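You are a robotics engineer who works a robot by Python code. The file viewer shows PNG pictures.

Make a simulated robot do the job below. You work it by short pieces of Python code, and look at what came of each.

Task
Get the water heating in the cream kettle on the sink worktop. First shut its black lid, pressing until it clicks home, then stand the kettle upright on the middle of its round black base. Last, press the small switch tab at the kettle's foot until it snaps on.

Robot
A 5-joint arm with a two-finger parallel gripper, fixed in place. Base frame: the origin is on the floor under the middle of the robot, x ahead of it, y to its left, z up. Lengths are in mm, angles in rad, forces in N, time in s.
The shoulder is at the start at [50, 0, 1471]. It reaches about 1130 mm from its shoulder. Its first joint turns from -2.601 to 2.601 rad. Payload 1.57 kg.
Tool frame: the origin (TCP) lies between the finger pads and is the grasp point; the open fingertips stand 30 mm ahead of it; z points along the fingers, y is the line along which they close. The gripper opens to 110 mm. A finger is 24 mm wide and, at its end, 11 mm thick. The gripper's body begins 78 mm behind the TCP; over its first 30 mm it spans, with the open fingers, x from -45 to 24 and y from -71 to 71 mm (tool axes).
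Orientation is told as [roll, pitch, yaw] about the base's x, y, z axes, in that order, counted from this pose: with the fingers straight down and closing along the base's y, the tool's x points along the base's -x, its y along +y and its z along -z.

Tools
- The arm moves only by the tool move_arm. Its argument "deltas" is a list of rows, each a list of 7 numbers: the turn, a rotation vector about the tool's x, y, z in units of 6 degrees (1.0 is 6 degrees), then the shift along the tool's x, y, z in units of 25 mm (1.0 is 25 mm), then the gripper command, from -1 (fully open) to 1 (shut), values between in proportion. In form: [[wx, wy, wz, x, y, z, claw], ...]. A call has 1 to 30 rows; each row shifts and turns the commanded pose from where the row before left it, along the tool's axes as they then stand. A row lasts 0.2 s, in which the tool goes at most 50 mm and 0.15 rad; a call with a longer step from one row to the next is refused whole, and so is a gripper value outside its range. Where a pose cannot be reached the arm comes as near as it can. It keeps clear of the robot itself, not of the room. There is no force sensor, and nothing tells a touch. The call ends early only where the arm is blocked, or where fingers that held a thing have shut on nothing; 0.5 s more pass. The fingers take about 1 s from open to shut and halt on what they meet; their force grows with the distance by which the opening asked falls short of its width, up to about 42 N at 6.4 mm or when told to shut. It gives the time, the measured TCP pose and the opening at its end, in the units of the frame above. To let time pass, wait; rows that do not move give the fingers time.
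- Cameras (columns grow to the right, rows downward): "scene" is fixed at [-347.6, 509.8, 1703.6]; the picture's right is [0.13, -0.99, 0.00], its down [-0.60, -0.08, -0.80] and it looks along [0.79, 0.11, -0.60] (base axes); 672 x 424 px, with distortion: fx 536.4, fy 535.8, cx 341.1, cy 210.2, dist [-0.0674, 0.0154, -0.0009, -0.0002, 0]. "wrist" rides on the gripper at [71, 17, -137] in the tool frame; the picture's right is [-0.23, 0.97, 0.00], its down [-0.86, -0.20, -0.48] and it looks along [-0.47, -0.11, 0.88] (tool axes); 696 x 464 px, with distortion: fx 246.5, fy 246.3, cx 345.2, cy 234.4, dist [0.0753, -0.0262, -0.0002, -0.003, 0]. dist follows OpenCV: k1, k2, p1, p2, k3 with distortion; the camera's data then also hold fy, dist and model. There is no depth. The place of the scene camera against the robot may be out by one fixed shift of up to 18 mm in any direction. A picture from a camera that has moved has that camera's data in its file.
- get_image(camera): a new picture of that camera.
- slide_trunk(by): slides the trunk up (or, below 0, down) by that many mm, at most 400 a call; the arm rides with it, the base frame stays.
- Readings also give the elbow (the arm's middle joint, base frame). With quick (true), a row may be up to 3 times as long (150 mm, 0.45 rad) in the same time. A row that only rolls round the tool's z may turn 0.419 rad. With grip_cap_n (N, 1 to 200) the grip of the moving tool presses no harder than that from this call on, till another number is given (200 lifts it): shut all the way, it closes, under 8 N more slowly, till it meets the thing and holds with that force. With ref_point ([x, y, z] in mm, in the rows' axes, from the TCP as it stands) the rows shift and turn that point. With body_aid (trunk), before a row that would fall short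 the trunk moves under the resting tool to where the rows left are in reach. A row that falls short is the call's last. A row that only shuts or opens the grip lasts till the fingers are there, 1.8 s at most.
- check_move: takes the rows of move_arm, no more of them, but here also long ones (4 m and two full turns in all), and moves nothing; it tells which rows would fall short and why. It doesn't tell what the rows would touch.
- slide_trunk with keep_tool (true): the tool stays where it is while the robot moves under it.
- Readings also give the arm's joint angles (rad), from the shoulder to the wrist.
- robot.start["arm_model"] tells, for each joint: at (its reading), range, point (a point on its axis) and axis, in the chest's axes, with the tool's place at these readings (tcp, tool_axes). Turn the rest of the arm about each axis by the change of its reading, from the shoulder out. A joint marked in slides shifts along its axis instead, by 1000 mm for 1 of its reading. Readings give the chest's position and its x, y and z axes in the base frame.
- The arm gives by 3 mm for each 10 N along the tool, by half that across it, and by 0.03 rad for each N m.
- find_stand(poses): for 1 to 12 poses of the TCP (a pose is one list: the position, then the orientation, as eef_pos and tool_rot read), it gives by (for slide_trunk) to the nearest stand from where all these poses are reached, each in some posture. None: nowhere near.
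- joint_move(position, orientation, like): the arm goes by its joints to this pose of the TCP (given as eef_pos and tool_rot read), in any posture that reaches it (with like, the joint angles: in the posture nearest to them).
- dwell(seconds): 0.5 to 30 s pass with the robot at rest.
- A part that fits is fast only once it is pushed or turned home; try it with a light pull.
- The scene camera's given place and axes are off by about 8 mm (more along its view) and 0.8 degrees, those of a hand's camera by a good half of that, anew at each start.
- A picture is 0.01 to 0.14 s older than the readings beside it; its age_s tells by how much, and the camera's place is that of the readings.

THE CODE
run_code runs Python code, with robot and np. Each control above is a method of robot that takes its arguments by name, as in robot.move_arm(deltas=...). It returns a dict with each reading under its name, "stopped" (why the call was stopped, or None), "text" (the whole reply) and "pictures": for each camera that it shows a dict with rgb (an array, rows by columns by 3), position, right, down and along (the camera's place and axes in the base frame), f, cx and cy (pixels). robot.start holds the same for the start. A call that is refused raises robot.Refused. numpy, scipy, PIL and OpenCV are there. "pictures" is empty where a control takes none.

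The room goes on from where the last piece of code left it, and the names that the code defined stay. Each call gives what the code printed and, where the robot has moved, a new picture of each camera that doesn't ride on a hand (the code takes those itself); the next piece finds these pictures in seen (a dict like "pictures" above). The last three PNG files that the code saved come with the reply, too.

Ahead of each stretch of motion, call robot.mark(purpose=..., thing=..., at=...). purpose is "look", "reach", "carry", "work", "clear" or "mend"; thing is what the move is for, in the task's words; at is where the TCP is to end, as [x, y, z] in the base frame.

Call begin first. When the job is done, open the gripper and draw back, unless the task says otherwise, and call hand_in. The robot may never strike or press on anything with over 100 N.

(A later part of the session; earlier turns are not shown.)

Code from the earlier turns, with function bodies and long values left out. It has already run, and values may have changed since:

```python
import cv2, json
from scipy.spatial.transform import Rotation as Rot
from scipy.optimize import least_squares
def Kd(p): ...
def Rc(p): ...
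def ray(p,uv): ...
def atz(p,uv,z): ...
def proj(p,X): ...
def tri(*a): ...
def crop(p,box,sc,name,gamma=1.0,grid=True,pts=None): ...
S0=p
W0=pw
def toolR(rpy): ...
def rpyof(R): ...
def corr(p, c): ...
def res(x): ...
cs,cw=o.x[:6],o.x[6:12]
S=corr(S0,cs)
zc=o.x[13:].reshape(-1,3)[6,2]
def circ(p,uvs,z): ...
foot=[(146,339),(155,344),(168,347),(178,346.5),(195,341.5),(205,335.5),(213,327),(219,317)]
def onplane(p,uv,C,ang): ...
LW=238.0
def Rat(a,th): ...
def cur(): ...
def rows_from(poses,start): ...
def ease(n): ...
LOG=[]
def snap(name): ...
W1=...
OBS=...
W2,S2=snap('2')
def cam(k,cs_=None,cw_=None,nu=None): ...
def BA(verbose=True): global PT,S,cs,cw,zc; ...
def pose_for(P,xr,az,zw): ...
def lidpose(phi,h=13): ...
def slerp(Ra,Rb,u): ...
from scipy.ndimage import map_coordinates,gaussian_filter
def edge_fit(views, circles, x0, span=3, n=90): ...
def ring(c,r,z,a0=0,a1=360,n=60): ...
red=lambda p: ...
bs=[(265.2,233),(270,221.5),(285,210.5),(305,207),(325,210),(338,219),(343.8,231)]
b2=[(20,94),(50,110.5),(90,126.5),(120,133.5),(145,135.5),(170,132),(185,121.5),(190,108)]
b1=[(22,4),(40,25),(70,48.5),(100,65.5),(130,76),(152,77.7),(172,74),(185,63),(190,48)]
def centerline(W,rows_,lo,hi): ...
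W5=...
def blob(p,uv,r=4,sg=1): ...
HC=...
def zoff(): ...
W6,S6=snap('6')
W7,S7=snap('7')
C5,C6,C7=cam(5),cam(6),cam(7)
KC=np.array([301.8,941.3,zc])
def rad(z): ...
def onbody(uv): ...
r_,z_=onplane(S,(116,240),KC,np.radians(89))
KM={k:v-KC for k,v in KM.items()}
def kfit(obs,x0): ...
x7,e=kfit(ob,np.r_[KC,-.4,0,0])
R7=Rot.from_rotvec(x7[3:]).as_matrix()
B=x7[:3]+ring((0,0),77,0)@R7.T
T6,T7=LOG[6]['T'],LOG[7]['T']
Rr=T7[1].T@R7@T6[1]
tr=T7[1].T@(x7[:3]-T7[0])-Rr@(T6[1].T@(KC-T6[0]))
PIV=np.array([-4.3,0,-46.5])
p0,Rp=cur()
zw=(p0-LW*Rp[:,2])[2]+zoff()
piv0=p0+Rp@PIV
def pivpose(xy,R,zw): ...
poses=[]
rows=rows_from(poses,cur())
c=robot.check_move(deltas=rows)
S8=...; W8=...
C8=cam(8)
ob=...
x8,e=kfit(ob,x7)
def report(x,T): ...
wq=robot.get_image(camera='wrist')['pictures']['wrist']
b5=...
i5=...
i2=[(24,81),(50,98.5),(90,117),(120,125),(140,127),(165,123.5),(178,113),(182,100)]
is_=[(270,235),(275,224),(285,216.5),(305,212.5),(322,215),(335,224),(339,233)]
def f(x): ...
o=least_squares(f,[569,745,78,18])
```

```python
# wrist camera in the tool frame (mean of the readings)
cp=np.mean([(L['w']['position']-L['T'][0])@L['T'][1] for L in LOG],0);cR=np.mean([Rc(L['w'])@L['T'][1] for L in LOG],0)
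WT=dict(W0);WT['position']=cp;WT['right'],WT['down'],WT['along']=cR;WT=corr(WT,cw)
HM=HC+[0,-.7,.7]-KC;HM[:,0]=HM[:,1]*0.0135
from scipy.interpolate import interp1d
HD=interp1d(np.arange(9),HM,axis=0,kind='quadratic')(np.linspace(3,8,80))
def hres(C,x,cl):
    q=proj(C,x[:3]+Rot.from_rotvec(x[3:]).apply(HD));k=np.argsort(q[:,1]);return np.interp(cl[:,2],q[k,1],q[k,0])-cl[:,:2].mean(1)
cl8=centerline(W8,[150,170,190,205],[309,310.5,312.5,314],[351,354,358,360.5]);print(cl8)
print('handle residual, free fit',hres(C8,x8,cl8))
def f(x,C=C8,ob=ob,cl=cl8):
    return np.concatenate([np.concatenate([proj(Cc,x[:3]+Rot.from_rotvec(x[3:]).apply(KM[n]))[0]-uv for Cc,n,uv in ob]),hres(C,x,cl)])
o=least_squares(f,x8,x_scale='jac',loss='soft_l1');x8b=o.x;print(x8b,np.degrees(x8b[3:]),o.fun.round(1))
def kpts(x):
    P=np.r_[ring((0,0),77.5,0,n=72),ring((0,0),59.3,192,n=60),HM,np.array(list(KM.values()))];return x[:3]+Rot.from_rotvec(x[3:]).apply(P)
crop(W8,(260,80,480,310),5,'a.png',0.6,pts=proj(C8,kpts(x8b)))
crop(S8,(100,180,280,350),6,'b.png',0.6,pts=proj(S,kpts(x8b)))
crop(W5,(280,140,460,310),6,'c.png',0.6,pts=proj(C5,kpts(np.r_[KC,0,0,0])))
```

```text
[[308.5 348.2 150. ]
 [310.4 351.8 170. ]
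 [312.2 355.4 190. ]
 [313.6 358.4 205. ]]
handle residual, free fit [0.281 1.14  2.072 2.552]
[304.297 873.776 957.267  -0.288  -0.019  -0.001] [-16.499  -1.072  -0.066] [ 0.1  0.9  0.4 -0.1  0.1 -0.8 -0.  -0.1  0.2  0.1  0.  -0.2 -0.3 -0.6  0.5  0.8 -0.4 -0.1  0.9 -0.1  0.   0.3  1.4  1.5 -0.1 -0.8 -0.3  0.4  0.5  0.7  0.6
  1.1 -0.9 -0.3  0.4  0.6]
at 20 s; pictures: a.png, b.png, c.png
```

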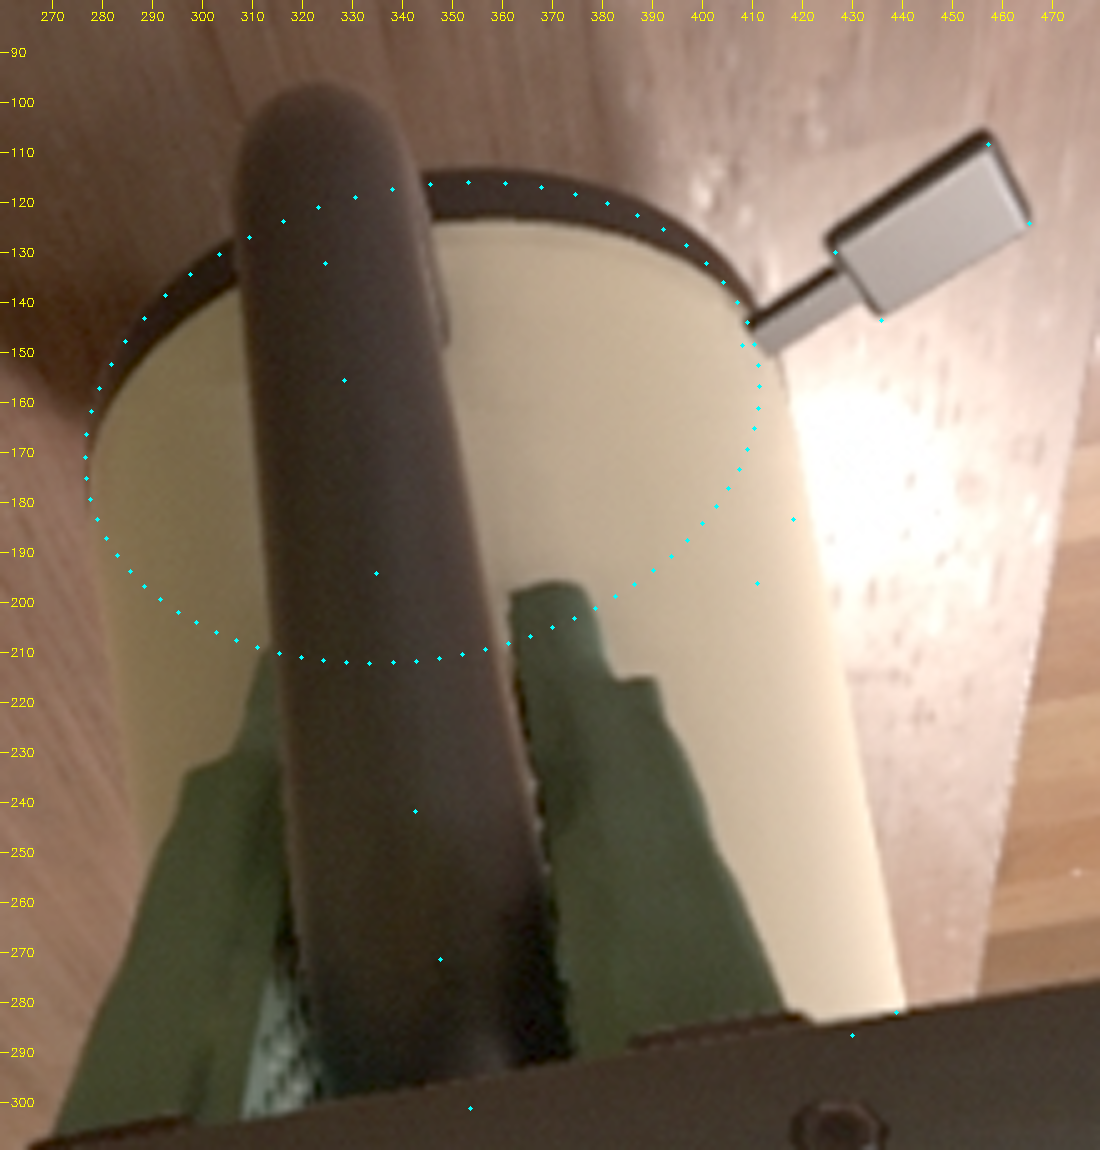

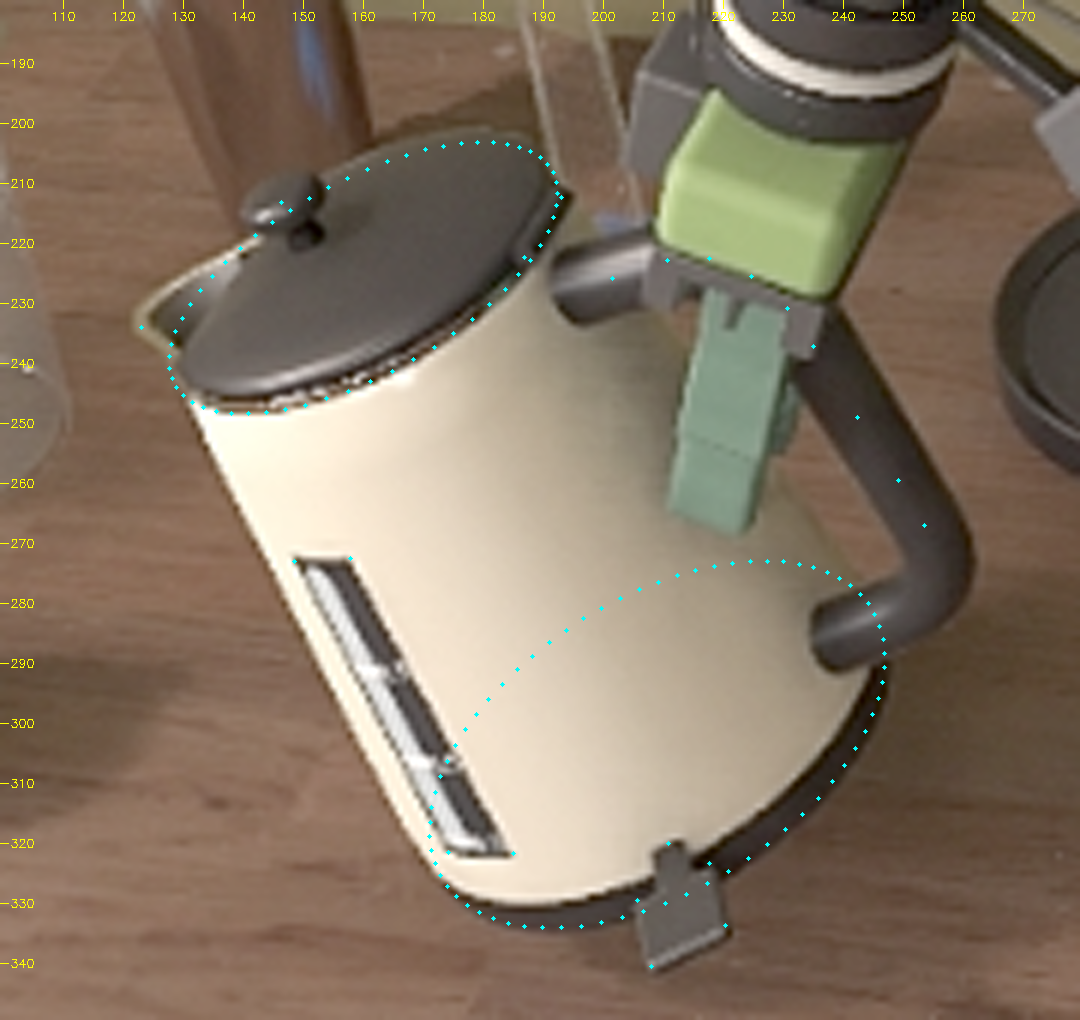

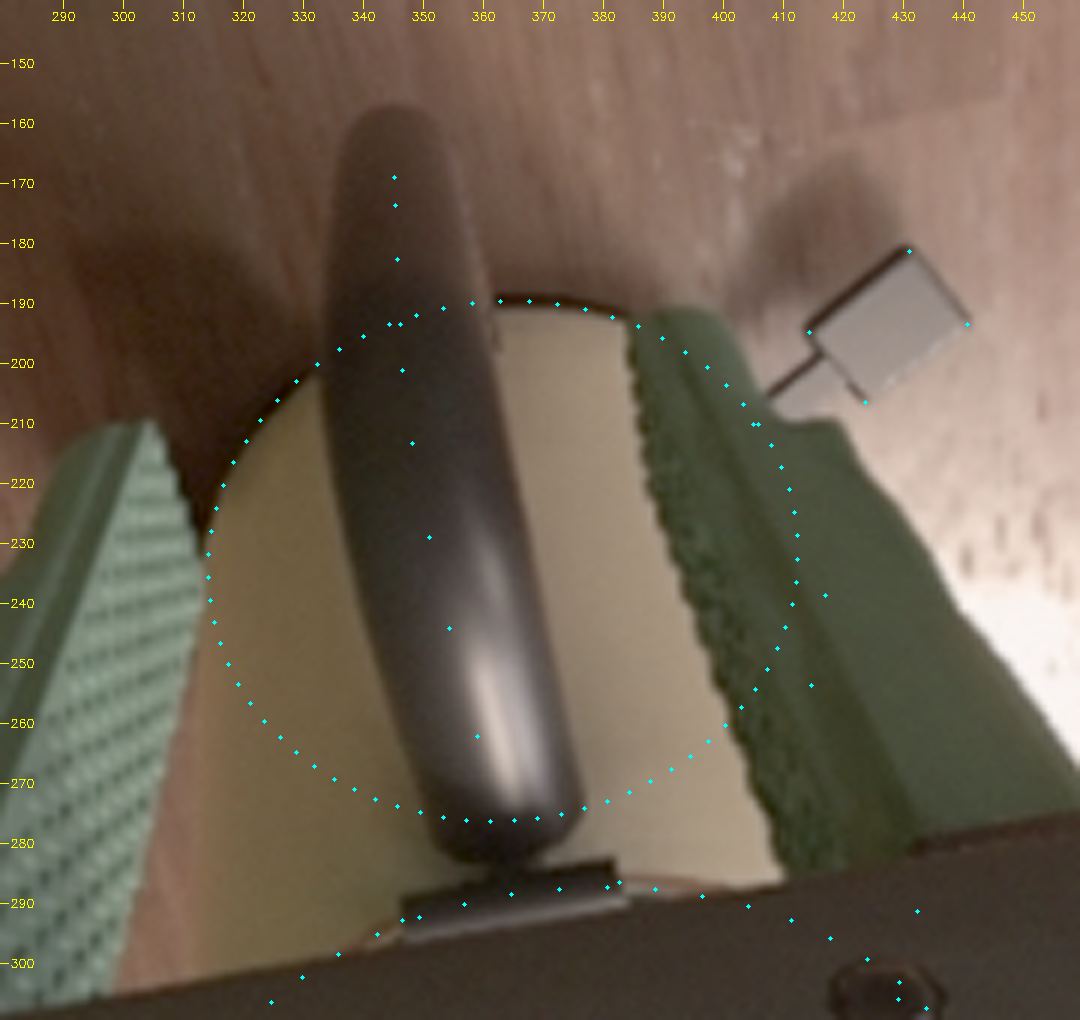

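```python
BC=np.array([569,744.3,zc+14.5])
pc,Rcmd,_=poses[-1];pm,Rm=cur()
Rk=Rot.from_rotvec(x8b[3:]*[1,.75,1]).as_matrix()
kt=Rm.T@(x8b[:3]-pm)      # kettle bottom centre in tool
Rm_t=Rk.T@Rm
pm_t=BC-Rm_t@kt
Rc_t=Rot.from_rotvec([.010,0,0]).as_matrix()@Rk.T@Rcmd
piv_t=(pm_t+Rm_t@PIV)[:2]+((pc+Rcmd@PIV)-(pm+Rm@PIV))[:2]
piv_s=(pc+Rcmd@PIV)[:2];print(piv_s,piv_t,rpyof(Rc_t))
n=17;e1=ease(n);e2=np.r_[ease(9),np.ones(n-9)]
e1=(1-np.cos(np.pi*np.arange(1,n+1)/n))/2
poses=[]
for u,v in zip(e1,e2):
    R=slerp(Rcmd,Rc_t,v);poses.append((pivpose(piv_s+(piv_t-piv_s)*u,R,zw),R,1))
print([ (p+R@kt).round().tolist() for p,R,g in poses])
rows=rows_from(poses,(pc,Rcmd))
c=robot.check_move(deltas=rows);print(c['text'])
if 'would fall short' not in c['text']:
    robot.mark(purpose='carry',thing="cream kettle",at=pm_t.round().tolist())
    last=robot.move_arm(deltas=rows);print(last['text']);print(poses[-1][0],rpyof(poses[-1][1]))
    W9,S9=snap('9')
    T9=cur();x9=np.r_[T9[0]+T9[1]@kt,Rot.from_matrix(T9[1]@Rm.T@Rot.from_rotvec(x8b[3:]).as_matrix()).as_rotvec()];print(x9)
    crop(W9,(0,0,696,464),2,'a.png',0.6)
    crop(S9,(230,90,420,280),6,'b.png',0.55)
    crop(W9,(380,90,490,200),9,'c.png',0.7)
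```

```text
[299.995 809.572] [567.356 627.669] [ 0.021 -0.629  1.55 ]
[[305.0, 876.0, 963.0], [312.0, 877.0, 967.0], [322.0, 877.0, 973.0], [337.0, 875.0, 981.0], [355.0, 870.0, 988.0], [375.0, 864.0, 997.0], [398.0, 855.0, 1006.0], [422.0, 844.0, 1012.0], [446.0, 829.0, 1016.0], [471.0, 813.0, 1016.0], [494.0, 797.0, 1016.0], [515.0, 783.0, 1016.0], [533.0, 770.0, 1016.0], [548.0, 760.0, 1016.0], [559.0, 753.0, 1016.0], [565.0, 748.0, 1016.0], [568.0, 747.0, 1016.0]]
every row is in reach
t: 24.0
eef_pos: [566.8, 648.3, 1137.2]
tool_rot: [0.022, -0.632, 1.542]
width: 24.0
joint angles: [-0.777, 0.0, 0.0, 0.206, 0.487, -1.148, -0.88]
elbow: [493.7, 440.1, 1327.3]
joints allow a turn about the tool's z of: [3.84, -2.094]
trunk travel left (down, up): [-825.0, 145.0]
chest position: [1.5, 2.0, 1327.7]
chest axes: [[1.0, 0.0, -0.0007], [0.0, 1.0, -0.0009], [0.0007, 0.0009, 1.0]]
[ 566.865  651.572 1141.082] [ 0.021 -0.629  1.55 ]
[ 568.231  743.664 1012.129    0.023    0.      -0.007]
at 24 s; pictures: scene, a.png, b.png, c.png
```

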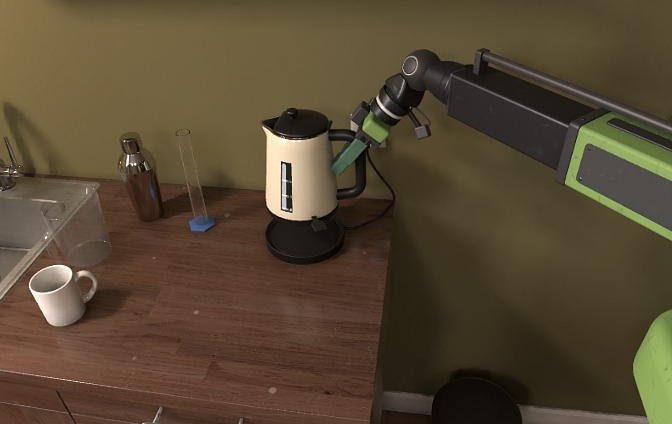

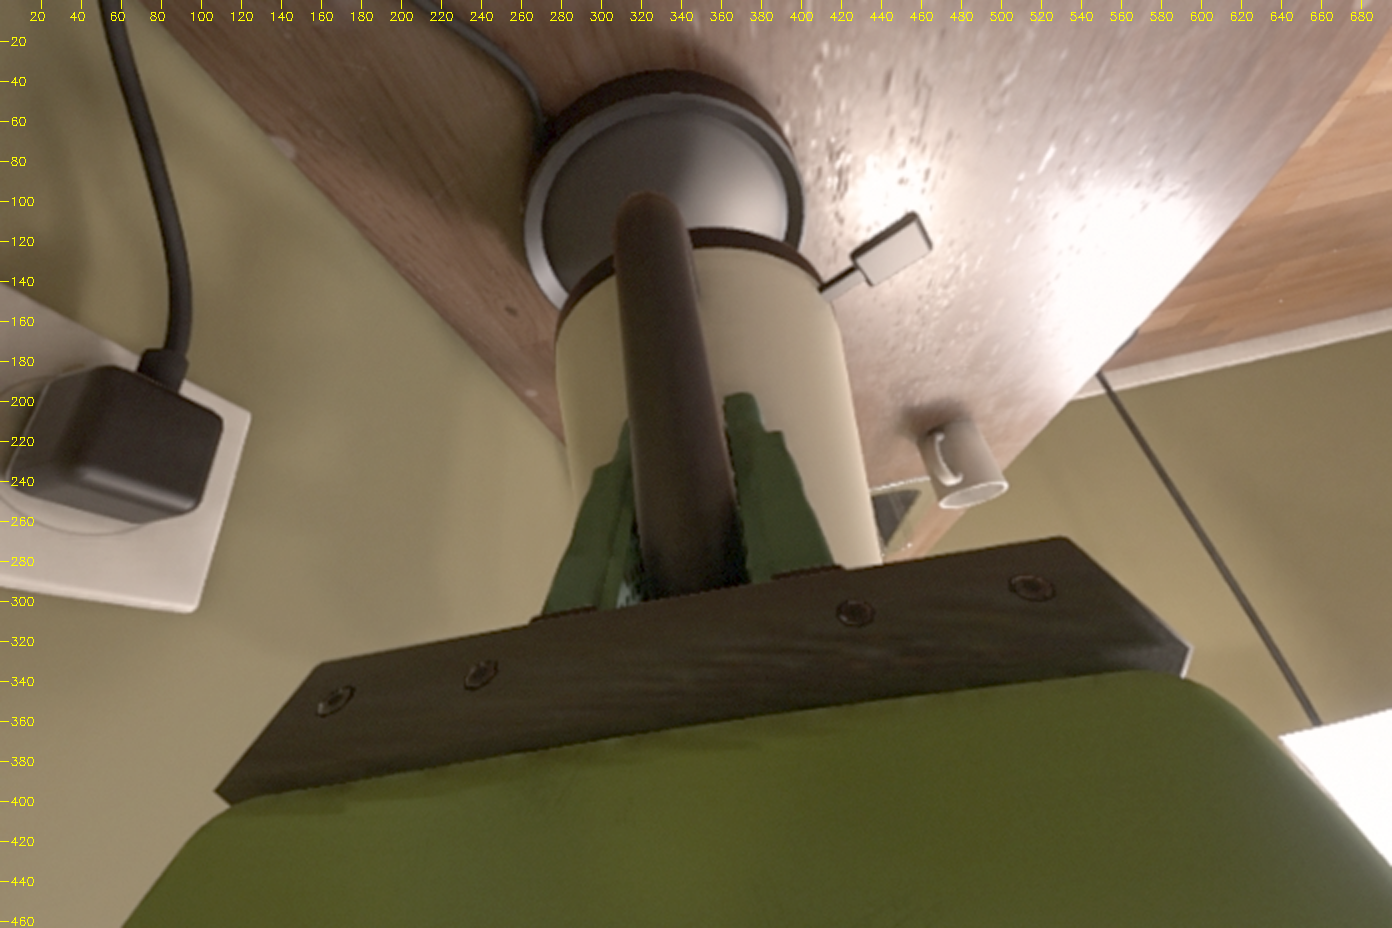

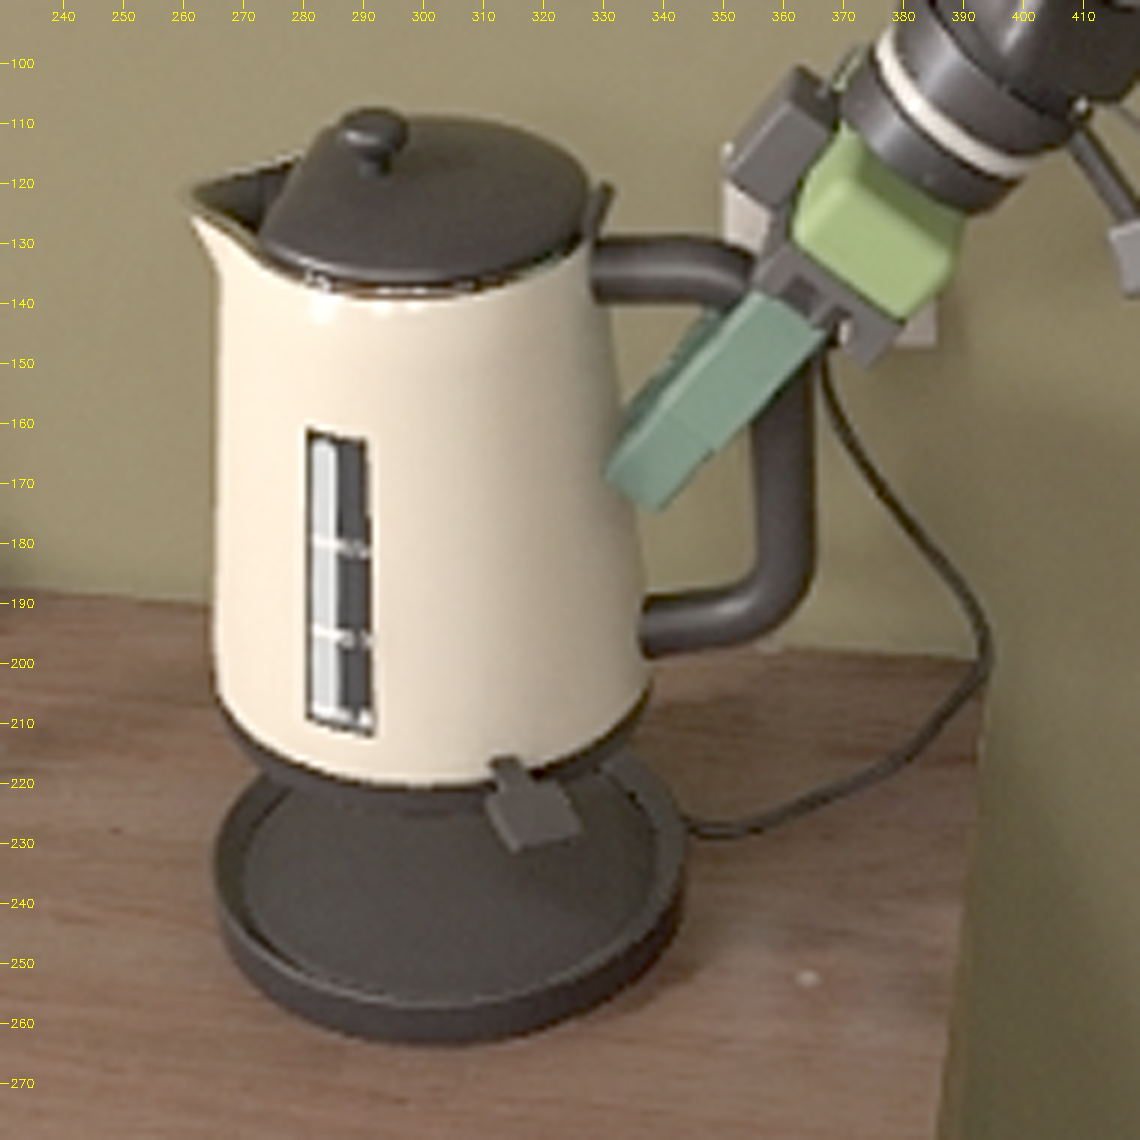

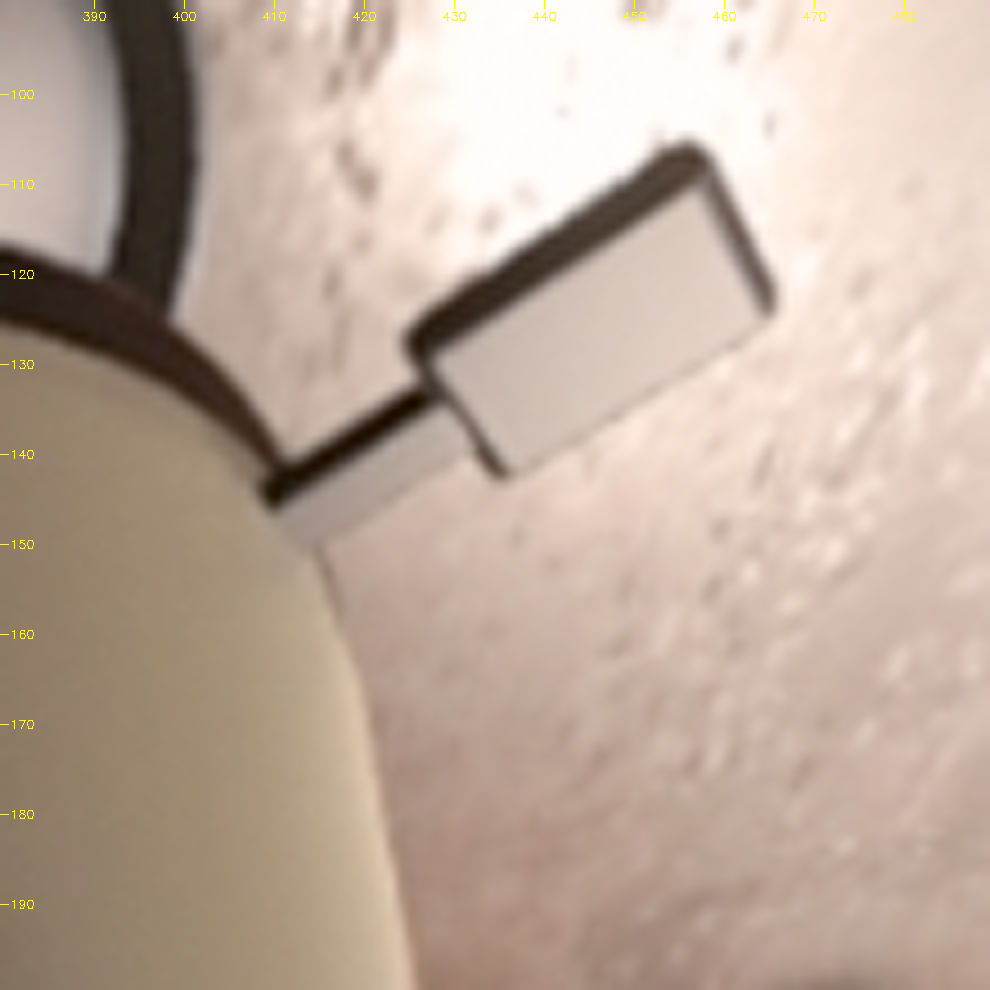

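```python
OBS['T_knot']+=[(9,blob(W9,(255.5,155),5,-1))];OBS['T_s1']+=[(8,(53,221)),(9,blob(W9,(265.5,195.5),4))];OBS['T_s2']+=[(8,blob(W8,(159,241),7))]
OBS['sockBL']=[('s',(350.3,145.2)),(9,(124.5,206))];OBS['sockTL']=[('s',(350.3,114.3)),(9,(98.5,303.5))]
OBS['T_s6']=[('s',blob(S0,(364,252.5),4)),(7,(52,2.5))]
BA(False)
C9=cam(9)
ob9=[(S,'g0',(280.3,160.7)),(S,'g1',(290.7,162.5)),(S,'g2',(292.3,212.2)),(S,'g3',(280.3,209.7)),(S,'tabroot',(313.3,215.7)),(S,'tabA',(315,230.8)),(S,'tabB',(326,227.7)),(S,'tabC',(310,222.3)),(S,'knob',(291.7,111.5)),(S,'hingeL',(327.8,128.7)),(S,'hingeR',(330,121.3)),(S,'spout',(260,122.3)),
(C9,'tabA',(465.5,125)),(C9,'tabB',(457.5,108)),(C9,'tabC',(435.3,143)),(C9,'tabD',(426,129))]
o=least_squares(lambda x:f(x,C9,ob9,cl8),x9,x_scale='jac',loss='soft_l1');x9b=o.x;print(x9b,np.degrees(x9b[3:]),o.fun.round(1))
bp=np.r_[ring(BC,89.5,zc+22,n=72),ring(BC,79,zc+15,n=72),ring(BC,87,zc,150,330,n=36)]
crop(W9,(245,20,435,190),6,'a.png',0.6,pts=proj(C9,np.r_[kpts(x9b),bp]))
crop(S9,(250,160,360,275),9,'b.png',0.55,pts=proj(S,np.r_[kpts(x9b),bp]))
```

```text
cost 36.143629167739 cs [-7.39   4.994 -2.464 -0.001 -0.015  0.003] cw [-1.69  -2.736  3.071  0.     0.003 -0.007] hw 11.253497405716184 zc 909.5372050486003 +- 0.9136832929348776
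{0: array([-0.317, -0.737,  0.349,  0.002,  0.001, -0.001]), 1: array([-0.105,  0.001, -0.282,  0.001, -0.005,  0.   ]), 2: array([ 0.614,  0.449, -0.639, -0.001,  0.001,  0.001]), 3: array([-0.84 , -0.508, -0.475, -0.001, -0.001, -0.001]), 4: array([ 0.,  0., -0., -0.,  0., -0.]), 5: array([-0.083,  0.268,  0.18 , -0.001,  0.   , -0.   ]), 6: array([-1.002, -0.123,  0.589,  0.001, -0.001, -0.   ]), 7: array([ 0.116,  0.118, -0.445,  0.002, -0.   ,  0.   ]), 8: array([-0.061,  0.133,  0.049, -0.001,  0.   , -0.001]), 9: array([ 0.206,  0.146,  0.033, -0.001,  0.002,  0.   ])}
[ 567.297  743.25  1007.951    0.008    0.026   -0.03 ] [ 0.464  1.516 -1.736] [ 0.   0.8 -0.   0.2 -0.5 -0.2 -0.3  0.6  0.2  0.6  0.1 -0.6  0.2 -0.4  1.3 -0.3  0.4 -0.1  0.8 -0.9  1.1  0.6 -1.1  2.2 -0.5 -0.3  0.   0.8 -0.2  0.1  0.5
  0.2 -0.   0.   0.1 -0. ]
at 24 s; pictures: a.png, b.png
```

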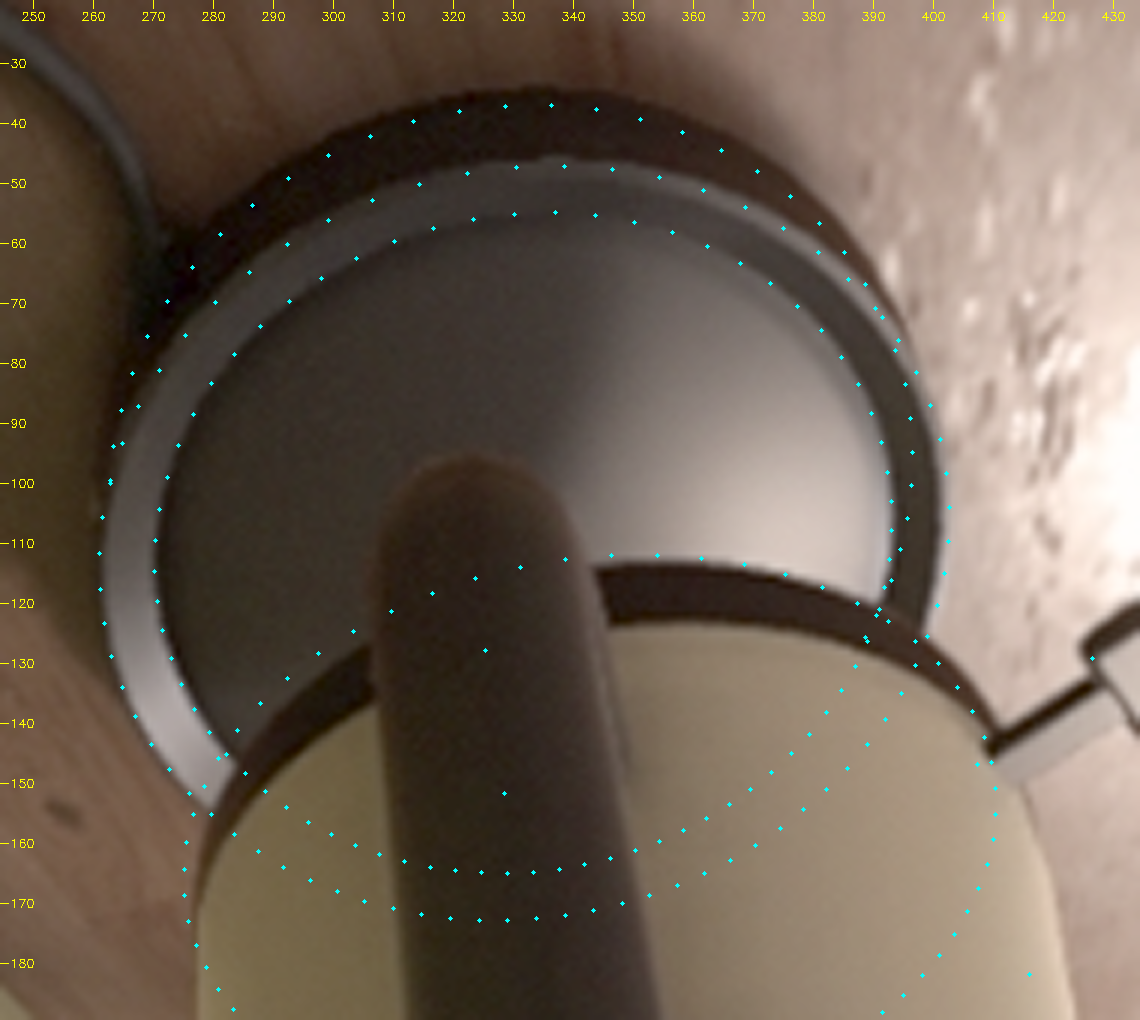

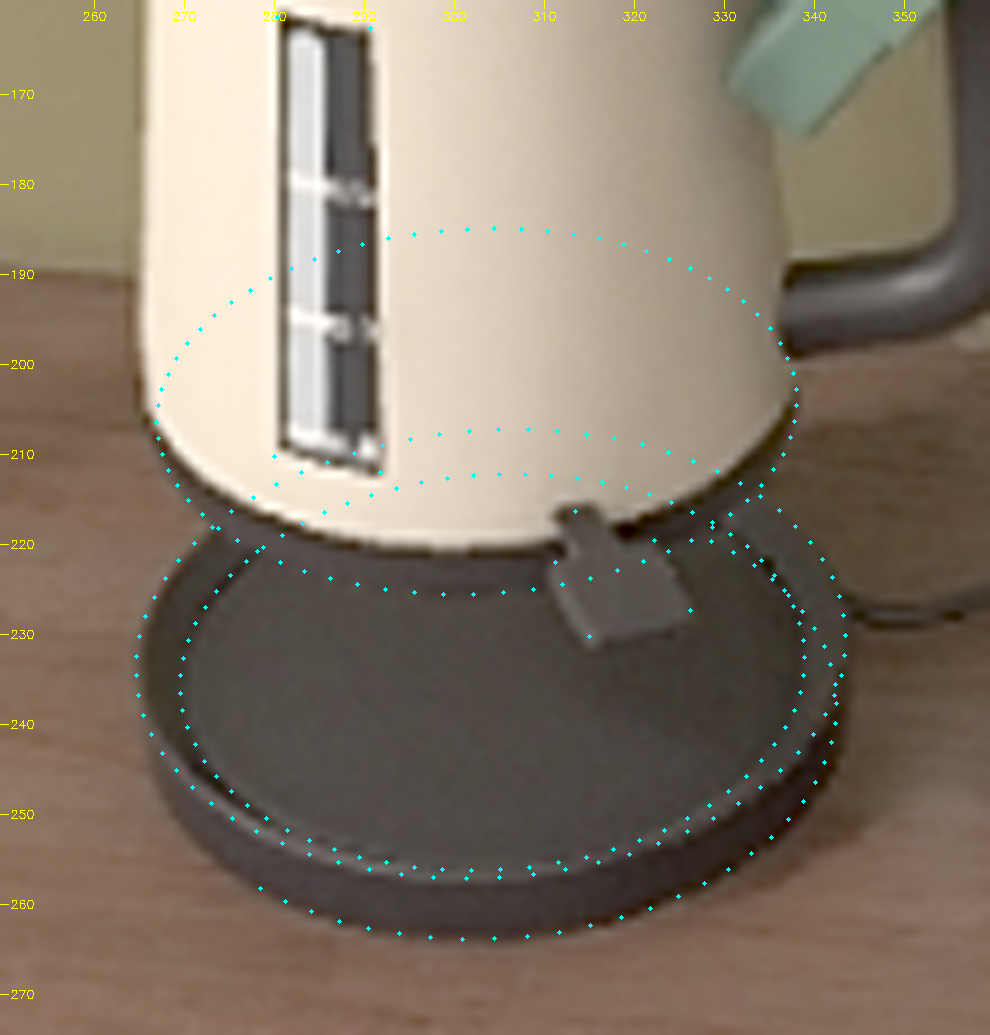

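```python
lum=lambda p:gaussian_filter(p['rgb'].astype(float)[...,0],.5)
def kring(x,r,z,a0,a1,n=30): return x[:3]+Rot.from_rotvec([x[3],x[4],0]).apply(ring((0,0),r,z,a0,a1,n))
# shape of the cream/black line, from the standing kettle
views=[(S,lum(S0)),(cam(1),lum(W1)),(cam(2),lum(W2)),(cam(5),lum(W5))]
cf=lambda x:[(0,ring(x,x[2],x[3],150,203,30),1),(0,ring(x,x[2],x[3],222,265,30),1),(1,ring(x,x[2],x[3],222,258,20),1),(1,ring(x,x[2],x[3],283,335,20),1),(2,ring(x,x[2],x[3],222,257,20),1),(2,ring(x,x[2],x[3],284,340,20),1),(3,ring(x,x[2],x[3],232,254,15),1),(3,ring(x,x[2],x[3],292,325,15),1)]
xs,e=edge_fit(views,cf,[302,941.3,79,zc+11],span=2);print('standing',xs,e,xs[3]-zc)
rl,zl=xs[2],xs[3]-zc
def footfit(Sp,Wp,Cw,x0):
    views=[(S,lum(Sp)),(Cw,lum(Wp))]
    cf=lambda x:[(0,kring(x,rl,zl,125,202),1),(0,kring(x,rl,zl,220,258),1),(1,kring(x,rl,zl,220,256),1),(1,kring(x,rl,zl,286,330),1)]
    return edge_fit(views,cf,x0,span=3)
print(footfit(S9,W9,C9,[568,744,1010,.01,.01]))
views=[(S,lum(S9)),(C9,lum(W9))]
for tl in ([.01,0],[.015,.01],[.008,.026]):
    cf=lambda x:[(0,kring(np.r_[x,tl],rl,zl,125,202),1),(0,kring(np.r_[x,tl],rl,zl,220,258),1),(1,kring(np.r_[x,tl],rl,zl,220,256),1),(1,kring(np.r_[x,tl],rl,zl,286,330),1)]
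    print(tl,edge_fit(views,cf,[568,744,1010]))
views=[(S,red(S0)),(C9,red(W9)),(cam(5),red(W5)),(cam(7),red(W7))]
cf=lambda x:[(0,ring(x,x[2],x[3],-40,100),1),(1,ring(x,x[2],x[3],165,375),1),(2,ring(x,x[2],x[3],-20,90),1),(3,ring(x,x[2],x[3],-20,90),1)]
print('rim',edge_fit(views,cf,[569,744.3,89.5,zc+22],span=2))
cf=lambda x:[(0,ring(x,x[2],x[3],-60,30),1),(1,ring(x,x[2],x[3],165,215,20),1),(1,ring(x,x[2],x[3],280,385,40),1),(2,ring(x,x[2],x[3],-80,20),1),(3,ring(x,x[2],x[3],-80,20),1)]
print('floor',edge_fit(views,cf,[569,744.3,79,zc+15],span=2))
```

```text
standing [299.924 939.757  79.113 926.833] 0.24725952902302173 17.295661868560614
(array([ 564.23 ,  744.034, 1008.584,    0.021,    0.024]), np.float64(0.1638749842014851))
[0.01, 0] (array([ 565.759,  742.938, 1009.059]), np.float64(0.21783132996467036))
[0.015, 0.01] (array([ 565.119,  743.459, 1008.833]), np.float64(0.029440980405796752))
[0.008, 0.026] (array([ 564.074,  743.244, 1008.424]), np.float64(0.2391459086778699))
rim (array([570.269, 743.664,  89.356, 930.807]), np.float64(0.249759233529968))
floor (array([568.816, 744.123,  79.136, 925.312]), np.float64(0.24755450968767628))
at 24 s; pictures: none, as the robot has not moved
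```

```python
pc,Rcmd,_=poses[-1];pm,Rm=cur()
kt=Rm.T@(np.array([565.1,743.5,1008.8])-pm)
dR=Rot.from_rotvec([-.012,-.008,0]).as_matrix()
Rn=dR@Rcmd;pn=pc+Rcmd@kt+[4.4,.5,0]-Rn@kt;pn[2]=zw+LW*Rn[2,2]
poses=[((pc+pn)/2,slerp(Rcmd,Rn,.5),1),(pn,Rn,1)]
rows=rows_from(poses,(pc,Rcmd))
c=robot.check_move(deltas=rows);print(c['text'])
robot.mark(purpose='carry',thing="cream kettle",at=[570,650,1050])
last=robot.move_arm(deltas=rows);print(last['text'])
W10,S10=snap('10');T=cur();print(T[0]+T[1]@kt)
C10=cam(10)
xk,e=footfit(S10,W10,C10,np.r_[T[0]+T[1]@kt,0,0]);print(xk,e)
views=[(S,lum(S10)),(C10,lum(W10))]
tl=[.003,.002]
cf=lambda x:[(0,kring(np.r_[x,tl],rl,zl,125,202),1),(0,kring(np.r_[x,tl],rl,zl,220,258),1),(1,kring(np.r_[x,tl],rl,zl,220,256),1),(1,kring(np.r_[x,tl],rl,zl,286,330),1)]
print(edge_fit(views,cf,xk[:3]))
views=[(S,red(S0)),(C10,red(W10))]
cf=lambda x:[(0,ring(x,x[2],930.8,-40,100),1),(1,ring(x,x[2],930.8,165,375),1)]
print('rim',edge_fit(views,cf,[569,744.3,89.5],span=2))
```

```text
every row is in reach
t: 25.0
eef_pos: [570.0, 651.5, 1132.1]
tool_rot: [0.01, -0.625, 1.549]
width: 24.0
joint angles: [-0.778, 0.0, 0.0, 0.209, 0.473, -1.145, -0.88]
elbow: [497.9, 442.4, 1327.4]
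joints allow a turn about the tool's z of: [3.84, -2.094]
trunk travel left (down, up): [-825.0, 145.0]
chest position: [0.5, 1.0, 1327.2]
chest axes: [[1.0, 0.0, -0.0007], [0.0, 1.0, -0.001], [0.0007, 0.001, 1.0]]
[ 569.532  745.768 1003.003]
[ 566.978  744.042 1005.693    0.013    0.029] 0.2371425301572318
(array([ 568.571,  743.01 , 1006.195]), np.float64(0.24673343314122545))
rim (array([569.541, 743.382,  89.514]), np.float64(0.25446931010607915))
at 25 s; pictures: scene
```

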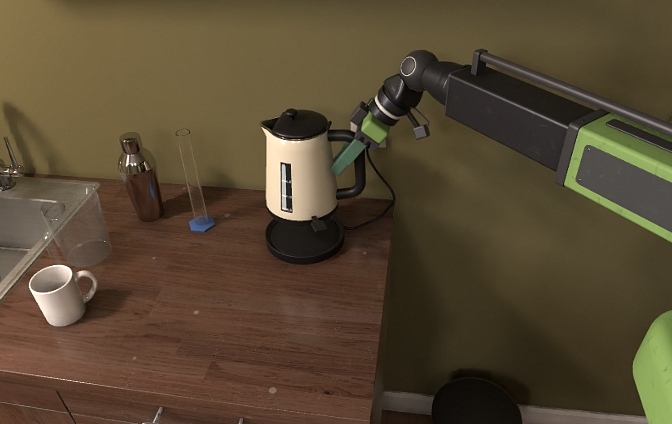

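```python
last=robot.slide_trunk(by=-83);print(last['text'])
W11,S11=snap('11');T=cur();print(T[0]+T[1]@kt)
C11=cam(11)
print(footfit(S11,W11,C11,np.r_[568.5,743.3,925,0,0]))
views=[(S,lum(S11)),(C11,lum(W11))]
tl=[0,0]
cf=lambda x:[(0,kring(np.r_[x,tl],rl,zl,125,202),1),(0,kring(np.r_[x,tl],rl,zl,220,258),1),(1,kring(np.r_[x,tl],rl,zl,220,256),1),(1,kring(np.r_[x,tl],rl,zl,286,330),1)]
print(edge_fit(views,cf,[568.5,743.3,925]))
crop(W11,(235,70,495,260),5,'a.png',0.55)
crop(S11,(240,120,420,280),6,'b.png',0.55)
crop(W11,(380,90,490,200),9,'c.png',0.7)
```

```text
t: 26.5
eef_pos: [569.0, 650.6, 1053.8]
tool_rot: [0.003, -0.639, 1.556]
width: 24.0
joint angles: [-0.777, 0.0, 0.0, 0.206, 0.482, -1.134, -0.888]
elbow: [495.3, 438.5, 1246.0]
trunk travel left (down, up): [-742.0, 228.0]
chest position: [-0.2, 1.0, 1245.0]
chest axes: [[1.0, 0.0, 0.0001], [0.0, 1.0, 0.0], [-0.0001, 0.0, 1.0]]
[569.017 746.651 926.024]
(array([571.129, 746.408, 926.348,   0.029,  -0.004]), np.float64(0.24454434990045937))
(array([570.681, 744.386, 926.318]), np.float64(0.24844073015273804))
at 26 s; pictures: scene, a.png, b.png, c.png
```

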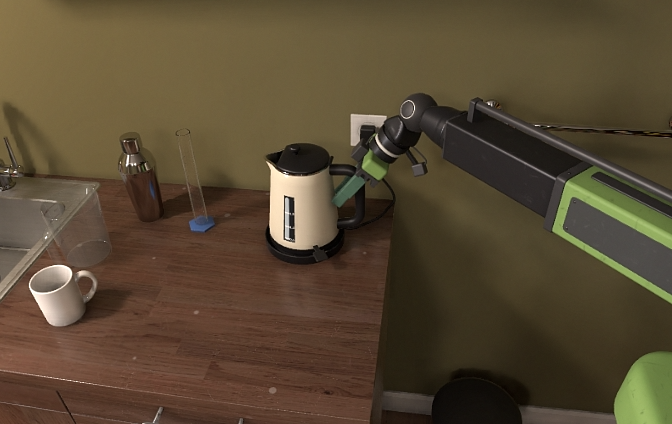

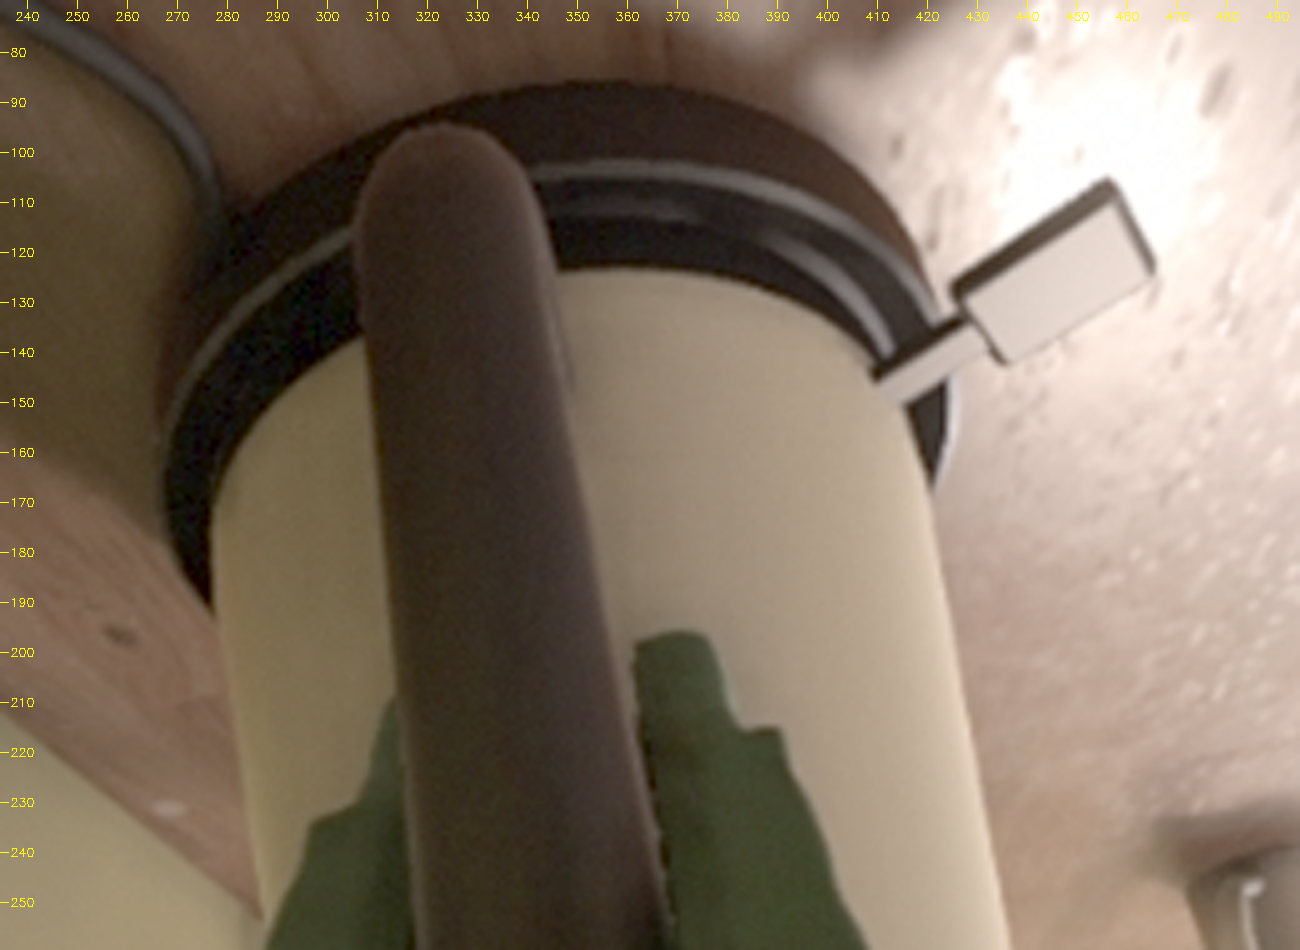

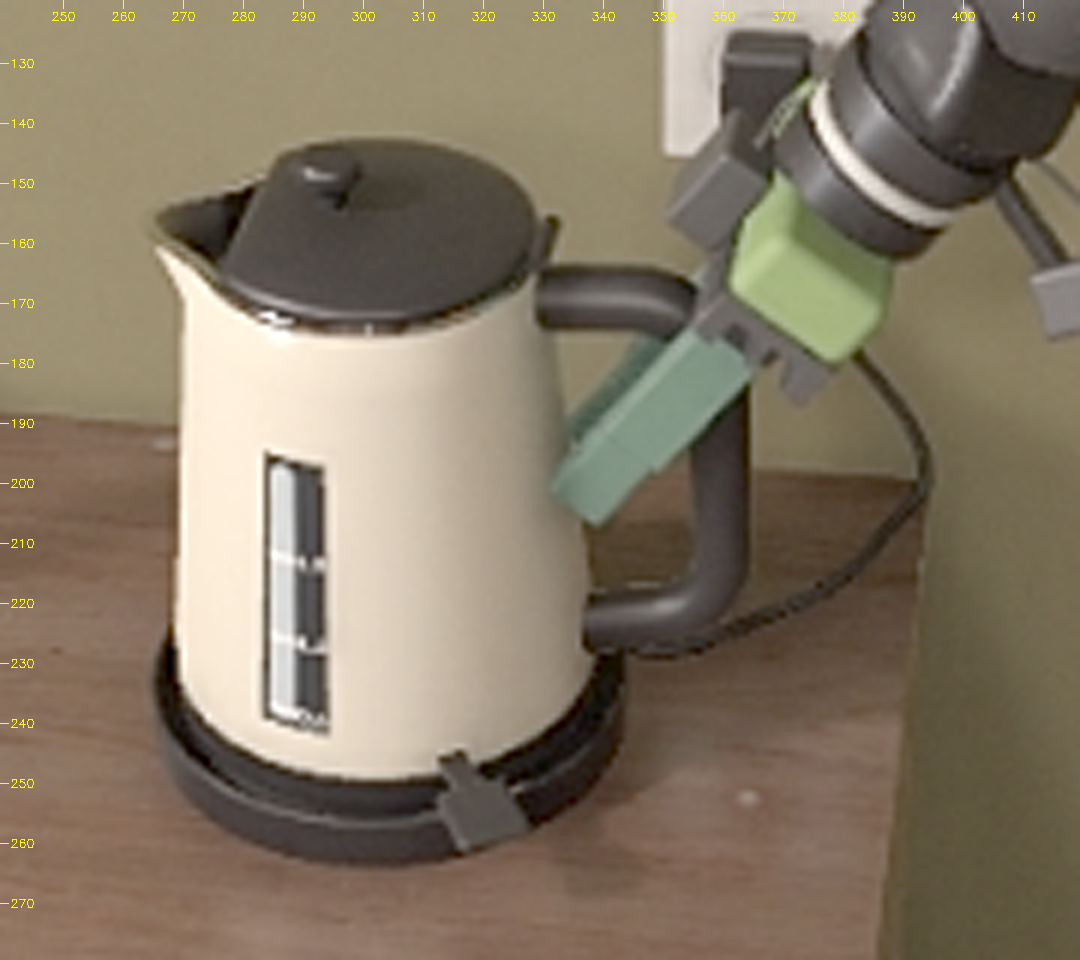

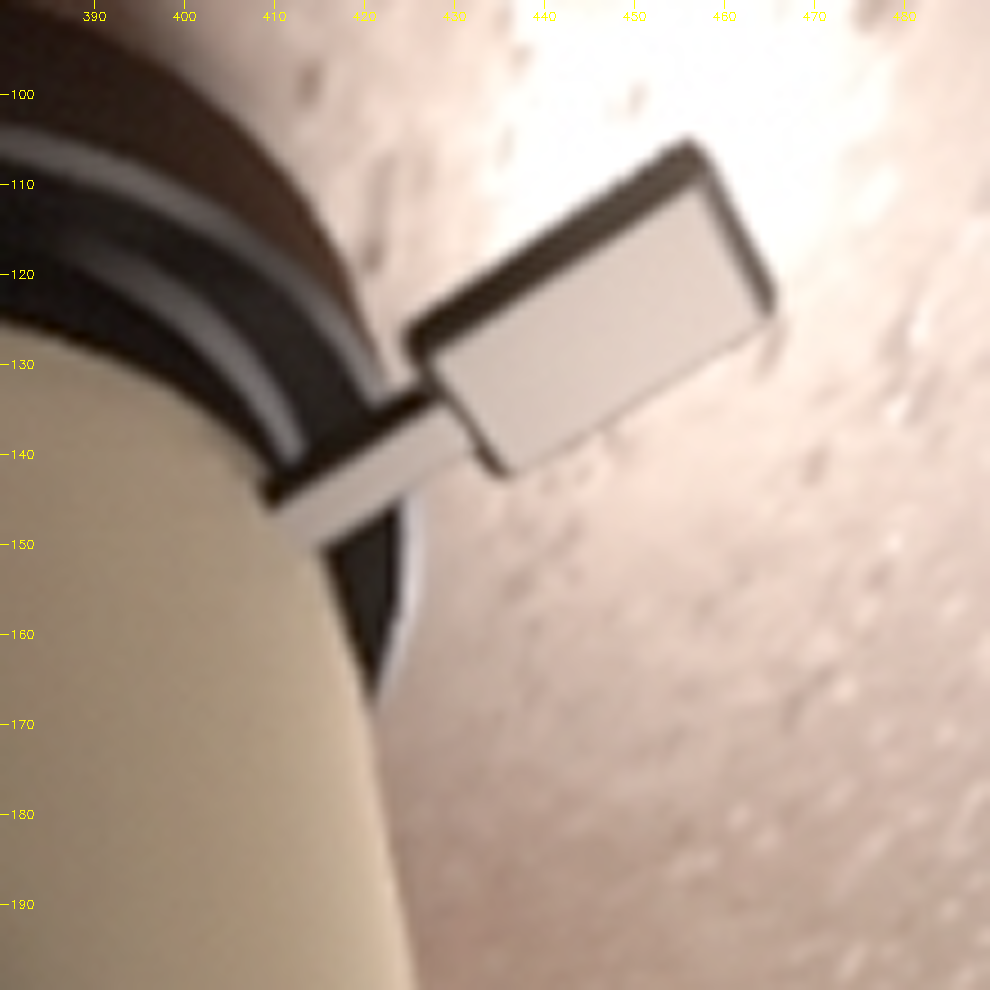

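```python
tb=[tri((S,a),(C11,b)) for a,b in (((316.7,261.3),(465.5,125)),((327.3,257.7),(457.5,108)),((312.2,252.3),(435.3,143)))];print(tb)
KN=np.array([570.3,744.2,925.5])
TAB=(tb[1][0]+tb[2][0])/2;print(TAB,KN+[1.8,1.5,0]+np.mean([KM[k] for k in('tabA','tabB','tabC','tabD')],0))
dv=(KN-TAB)[:2];AZT=np.degrees(np.arctan2(dv[1],dv[0]));print(AZT,np.linalg.norm(dv))
def box(x0,x1,y0,y1,z0,z1,st=5):
    g=np.meshgrid(*[np.linspace(a,b,max(2,int((b-a)/st)+1)) for a,b in((x0,x1),(y0,y1),(z0,z1))]);return np.stack([a.ravel() for a in g],1)
HF=np.r_[HM,[[-1.6,-122,52],[-1.5,-110,44],[-1,-78,40]]]+[1.8,1.5,0]
HF=interp1d(np.arange(12),HF,axis=0)(np.linspace(0,11,100))
from scipy.spatial import cKDTree
ht=cKDTree(HF+KN)
def clearance(p,R,w):
    G=np.r_[box(-12,12,w/2,w/2+11,0,30),box(-12,12,-w/2-11,-w/2,0,30),box(-12,12,w/2,w/2+17,-78,0),box(-12,12,-w/2-17,-w/2,-78,0),box(-45,24,-71,71,-125,-78,8),box(55,90,0,35,-165,-125,8)]
    P=p+G@R.T;q=P-KN
    db=np.where(q[:,2]<225,np.hypot(q[:,0],q[:,1])-rad(q[:,2]),999)
    return round(db.min()),round(ht.query(P)[0].min()-12)
p0,Rp=cur();zo=zoff();zw=(p0-LW*Rp[:,2])[2]+zo;print(zw,zo)
Rf=Rat(AZT,18);DT=np.r_[dv/np.linalg.norm(dv),0];pf=TAB-3*DT-Rf@np.array([11,0,30]);print(pf)
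wp=[(569,642,89,35,.1),(569,621,88,32,.1),(567,596,85,28,.1),(556,576,80,24,.1),(530,571,73,21,.3),(499,586,65,19,.7),(475,612,57,18,1),(464,640,49,18,1),(463,663,41,18,1),(468,679,34,18,1),(pf[0],pf[1],AZT,18,1)]
poses=[(p0,Rp,.1)]
for x,y,a,th,g in wp:
    R=Rat(a,th);poses.append((np.array([x,y,zw+LW*R[2,2]]),R,g))
for (pa,Ra,ga),(pb,Rb,gb) in zip(poses,poses[1:]): print(pb.round(),clearance((pa+pb)/2,slerp(Ra,Rb,.5),55*(1-ga)),clearance(pb,Rb,55*(1-ga)),clearance(pb,Rb,50),clearance(pa,Ra,55*(1-gb)))
rows=rows_from(poses,cur());print(robot.check_move(deltas=rows)['text'])
```

```text
[(array([455.307, 694.81 , 947.941]), [1.4, 1.4]), (array([467.258, 673.897, 948.953]), [0.6, 0.6]), (array([479.947, 708.248, 948.775]), [0.4, 0.4])]
[473.603 691.072 948.864] [473.904 688.381 949.806]
28.78539286005884 110.33110707451873
1244.8399677353514 0.0
[472.017 690.201 980.795]
[ 569.  642. 1050.] (7, 11) (11, 11) (11, 11) (3, 11)
[ 569.  621. 1043.] (20, 11) (30, 11) (30, 12) (11, 11)
[ 567.  596. 1035.] (42, 11) (54, 11) (54, 12) (30, 11)
[ 556.  576. 1027.] (64, 11) (74, 16) (74, 16) (54, 11)
[ 530.  571. 1023.] (78, 17) (84, 24) (84, 24) (74, 13)
[ 499.  586. 1020.] (81, 25) (81, 32) (82, 30) (83, 24)
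[ 475.  612. 1018.] (74, 39) (69, 37) (70, 37) (80, 42)
[ 464.  640. 1018.] (62, 35) (55, 36) (56, 36) (69, 37)
[ 463.  663. 1018.] (48, 35) (41, 37) (42, 37) (55, 36)
[ 468.  679. 1018.] (34, 36) (28, 36) (30, 36) (41, 37)
[ 472.  690. 1018.] (23, 36) (19, 36) (22, 36) (28, 36)
every row is in reach
at 26 s; pictures: scene
```

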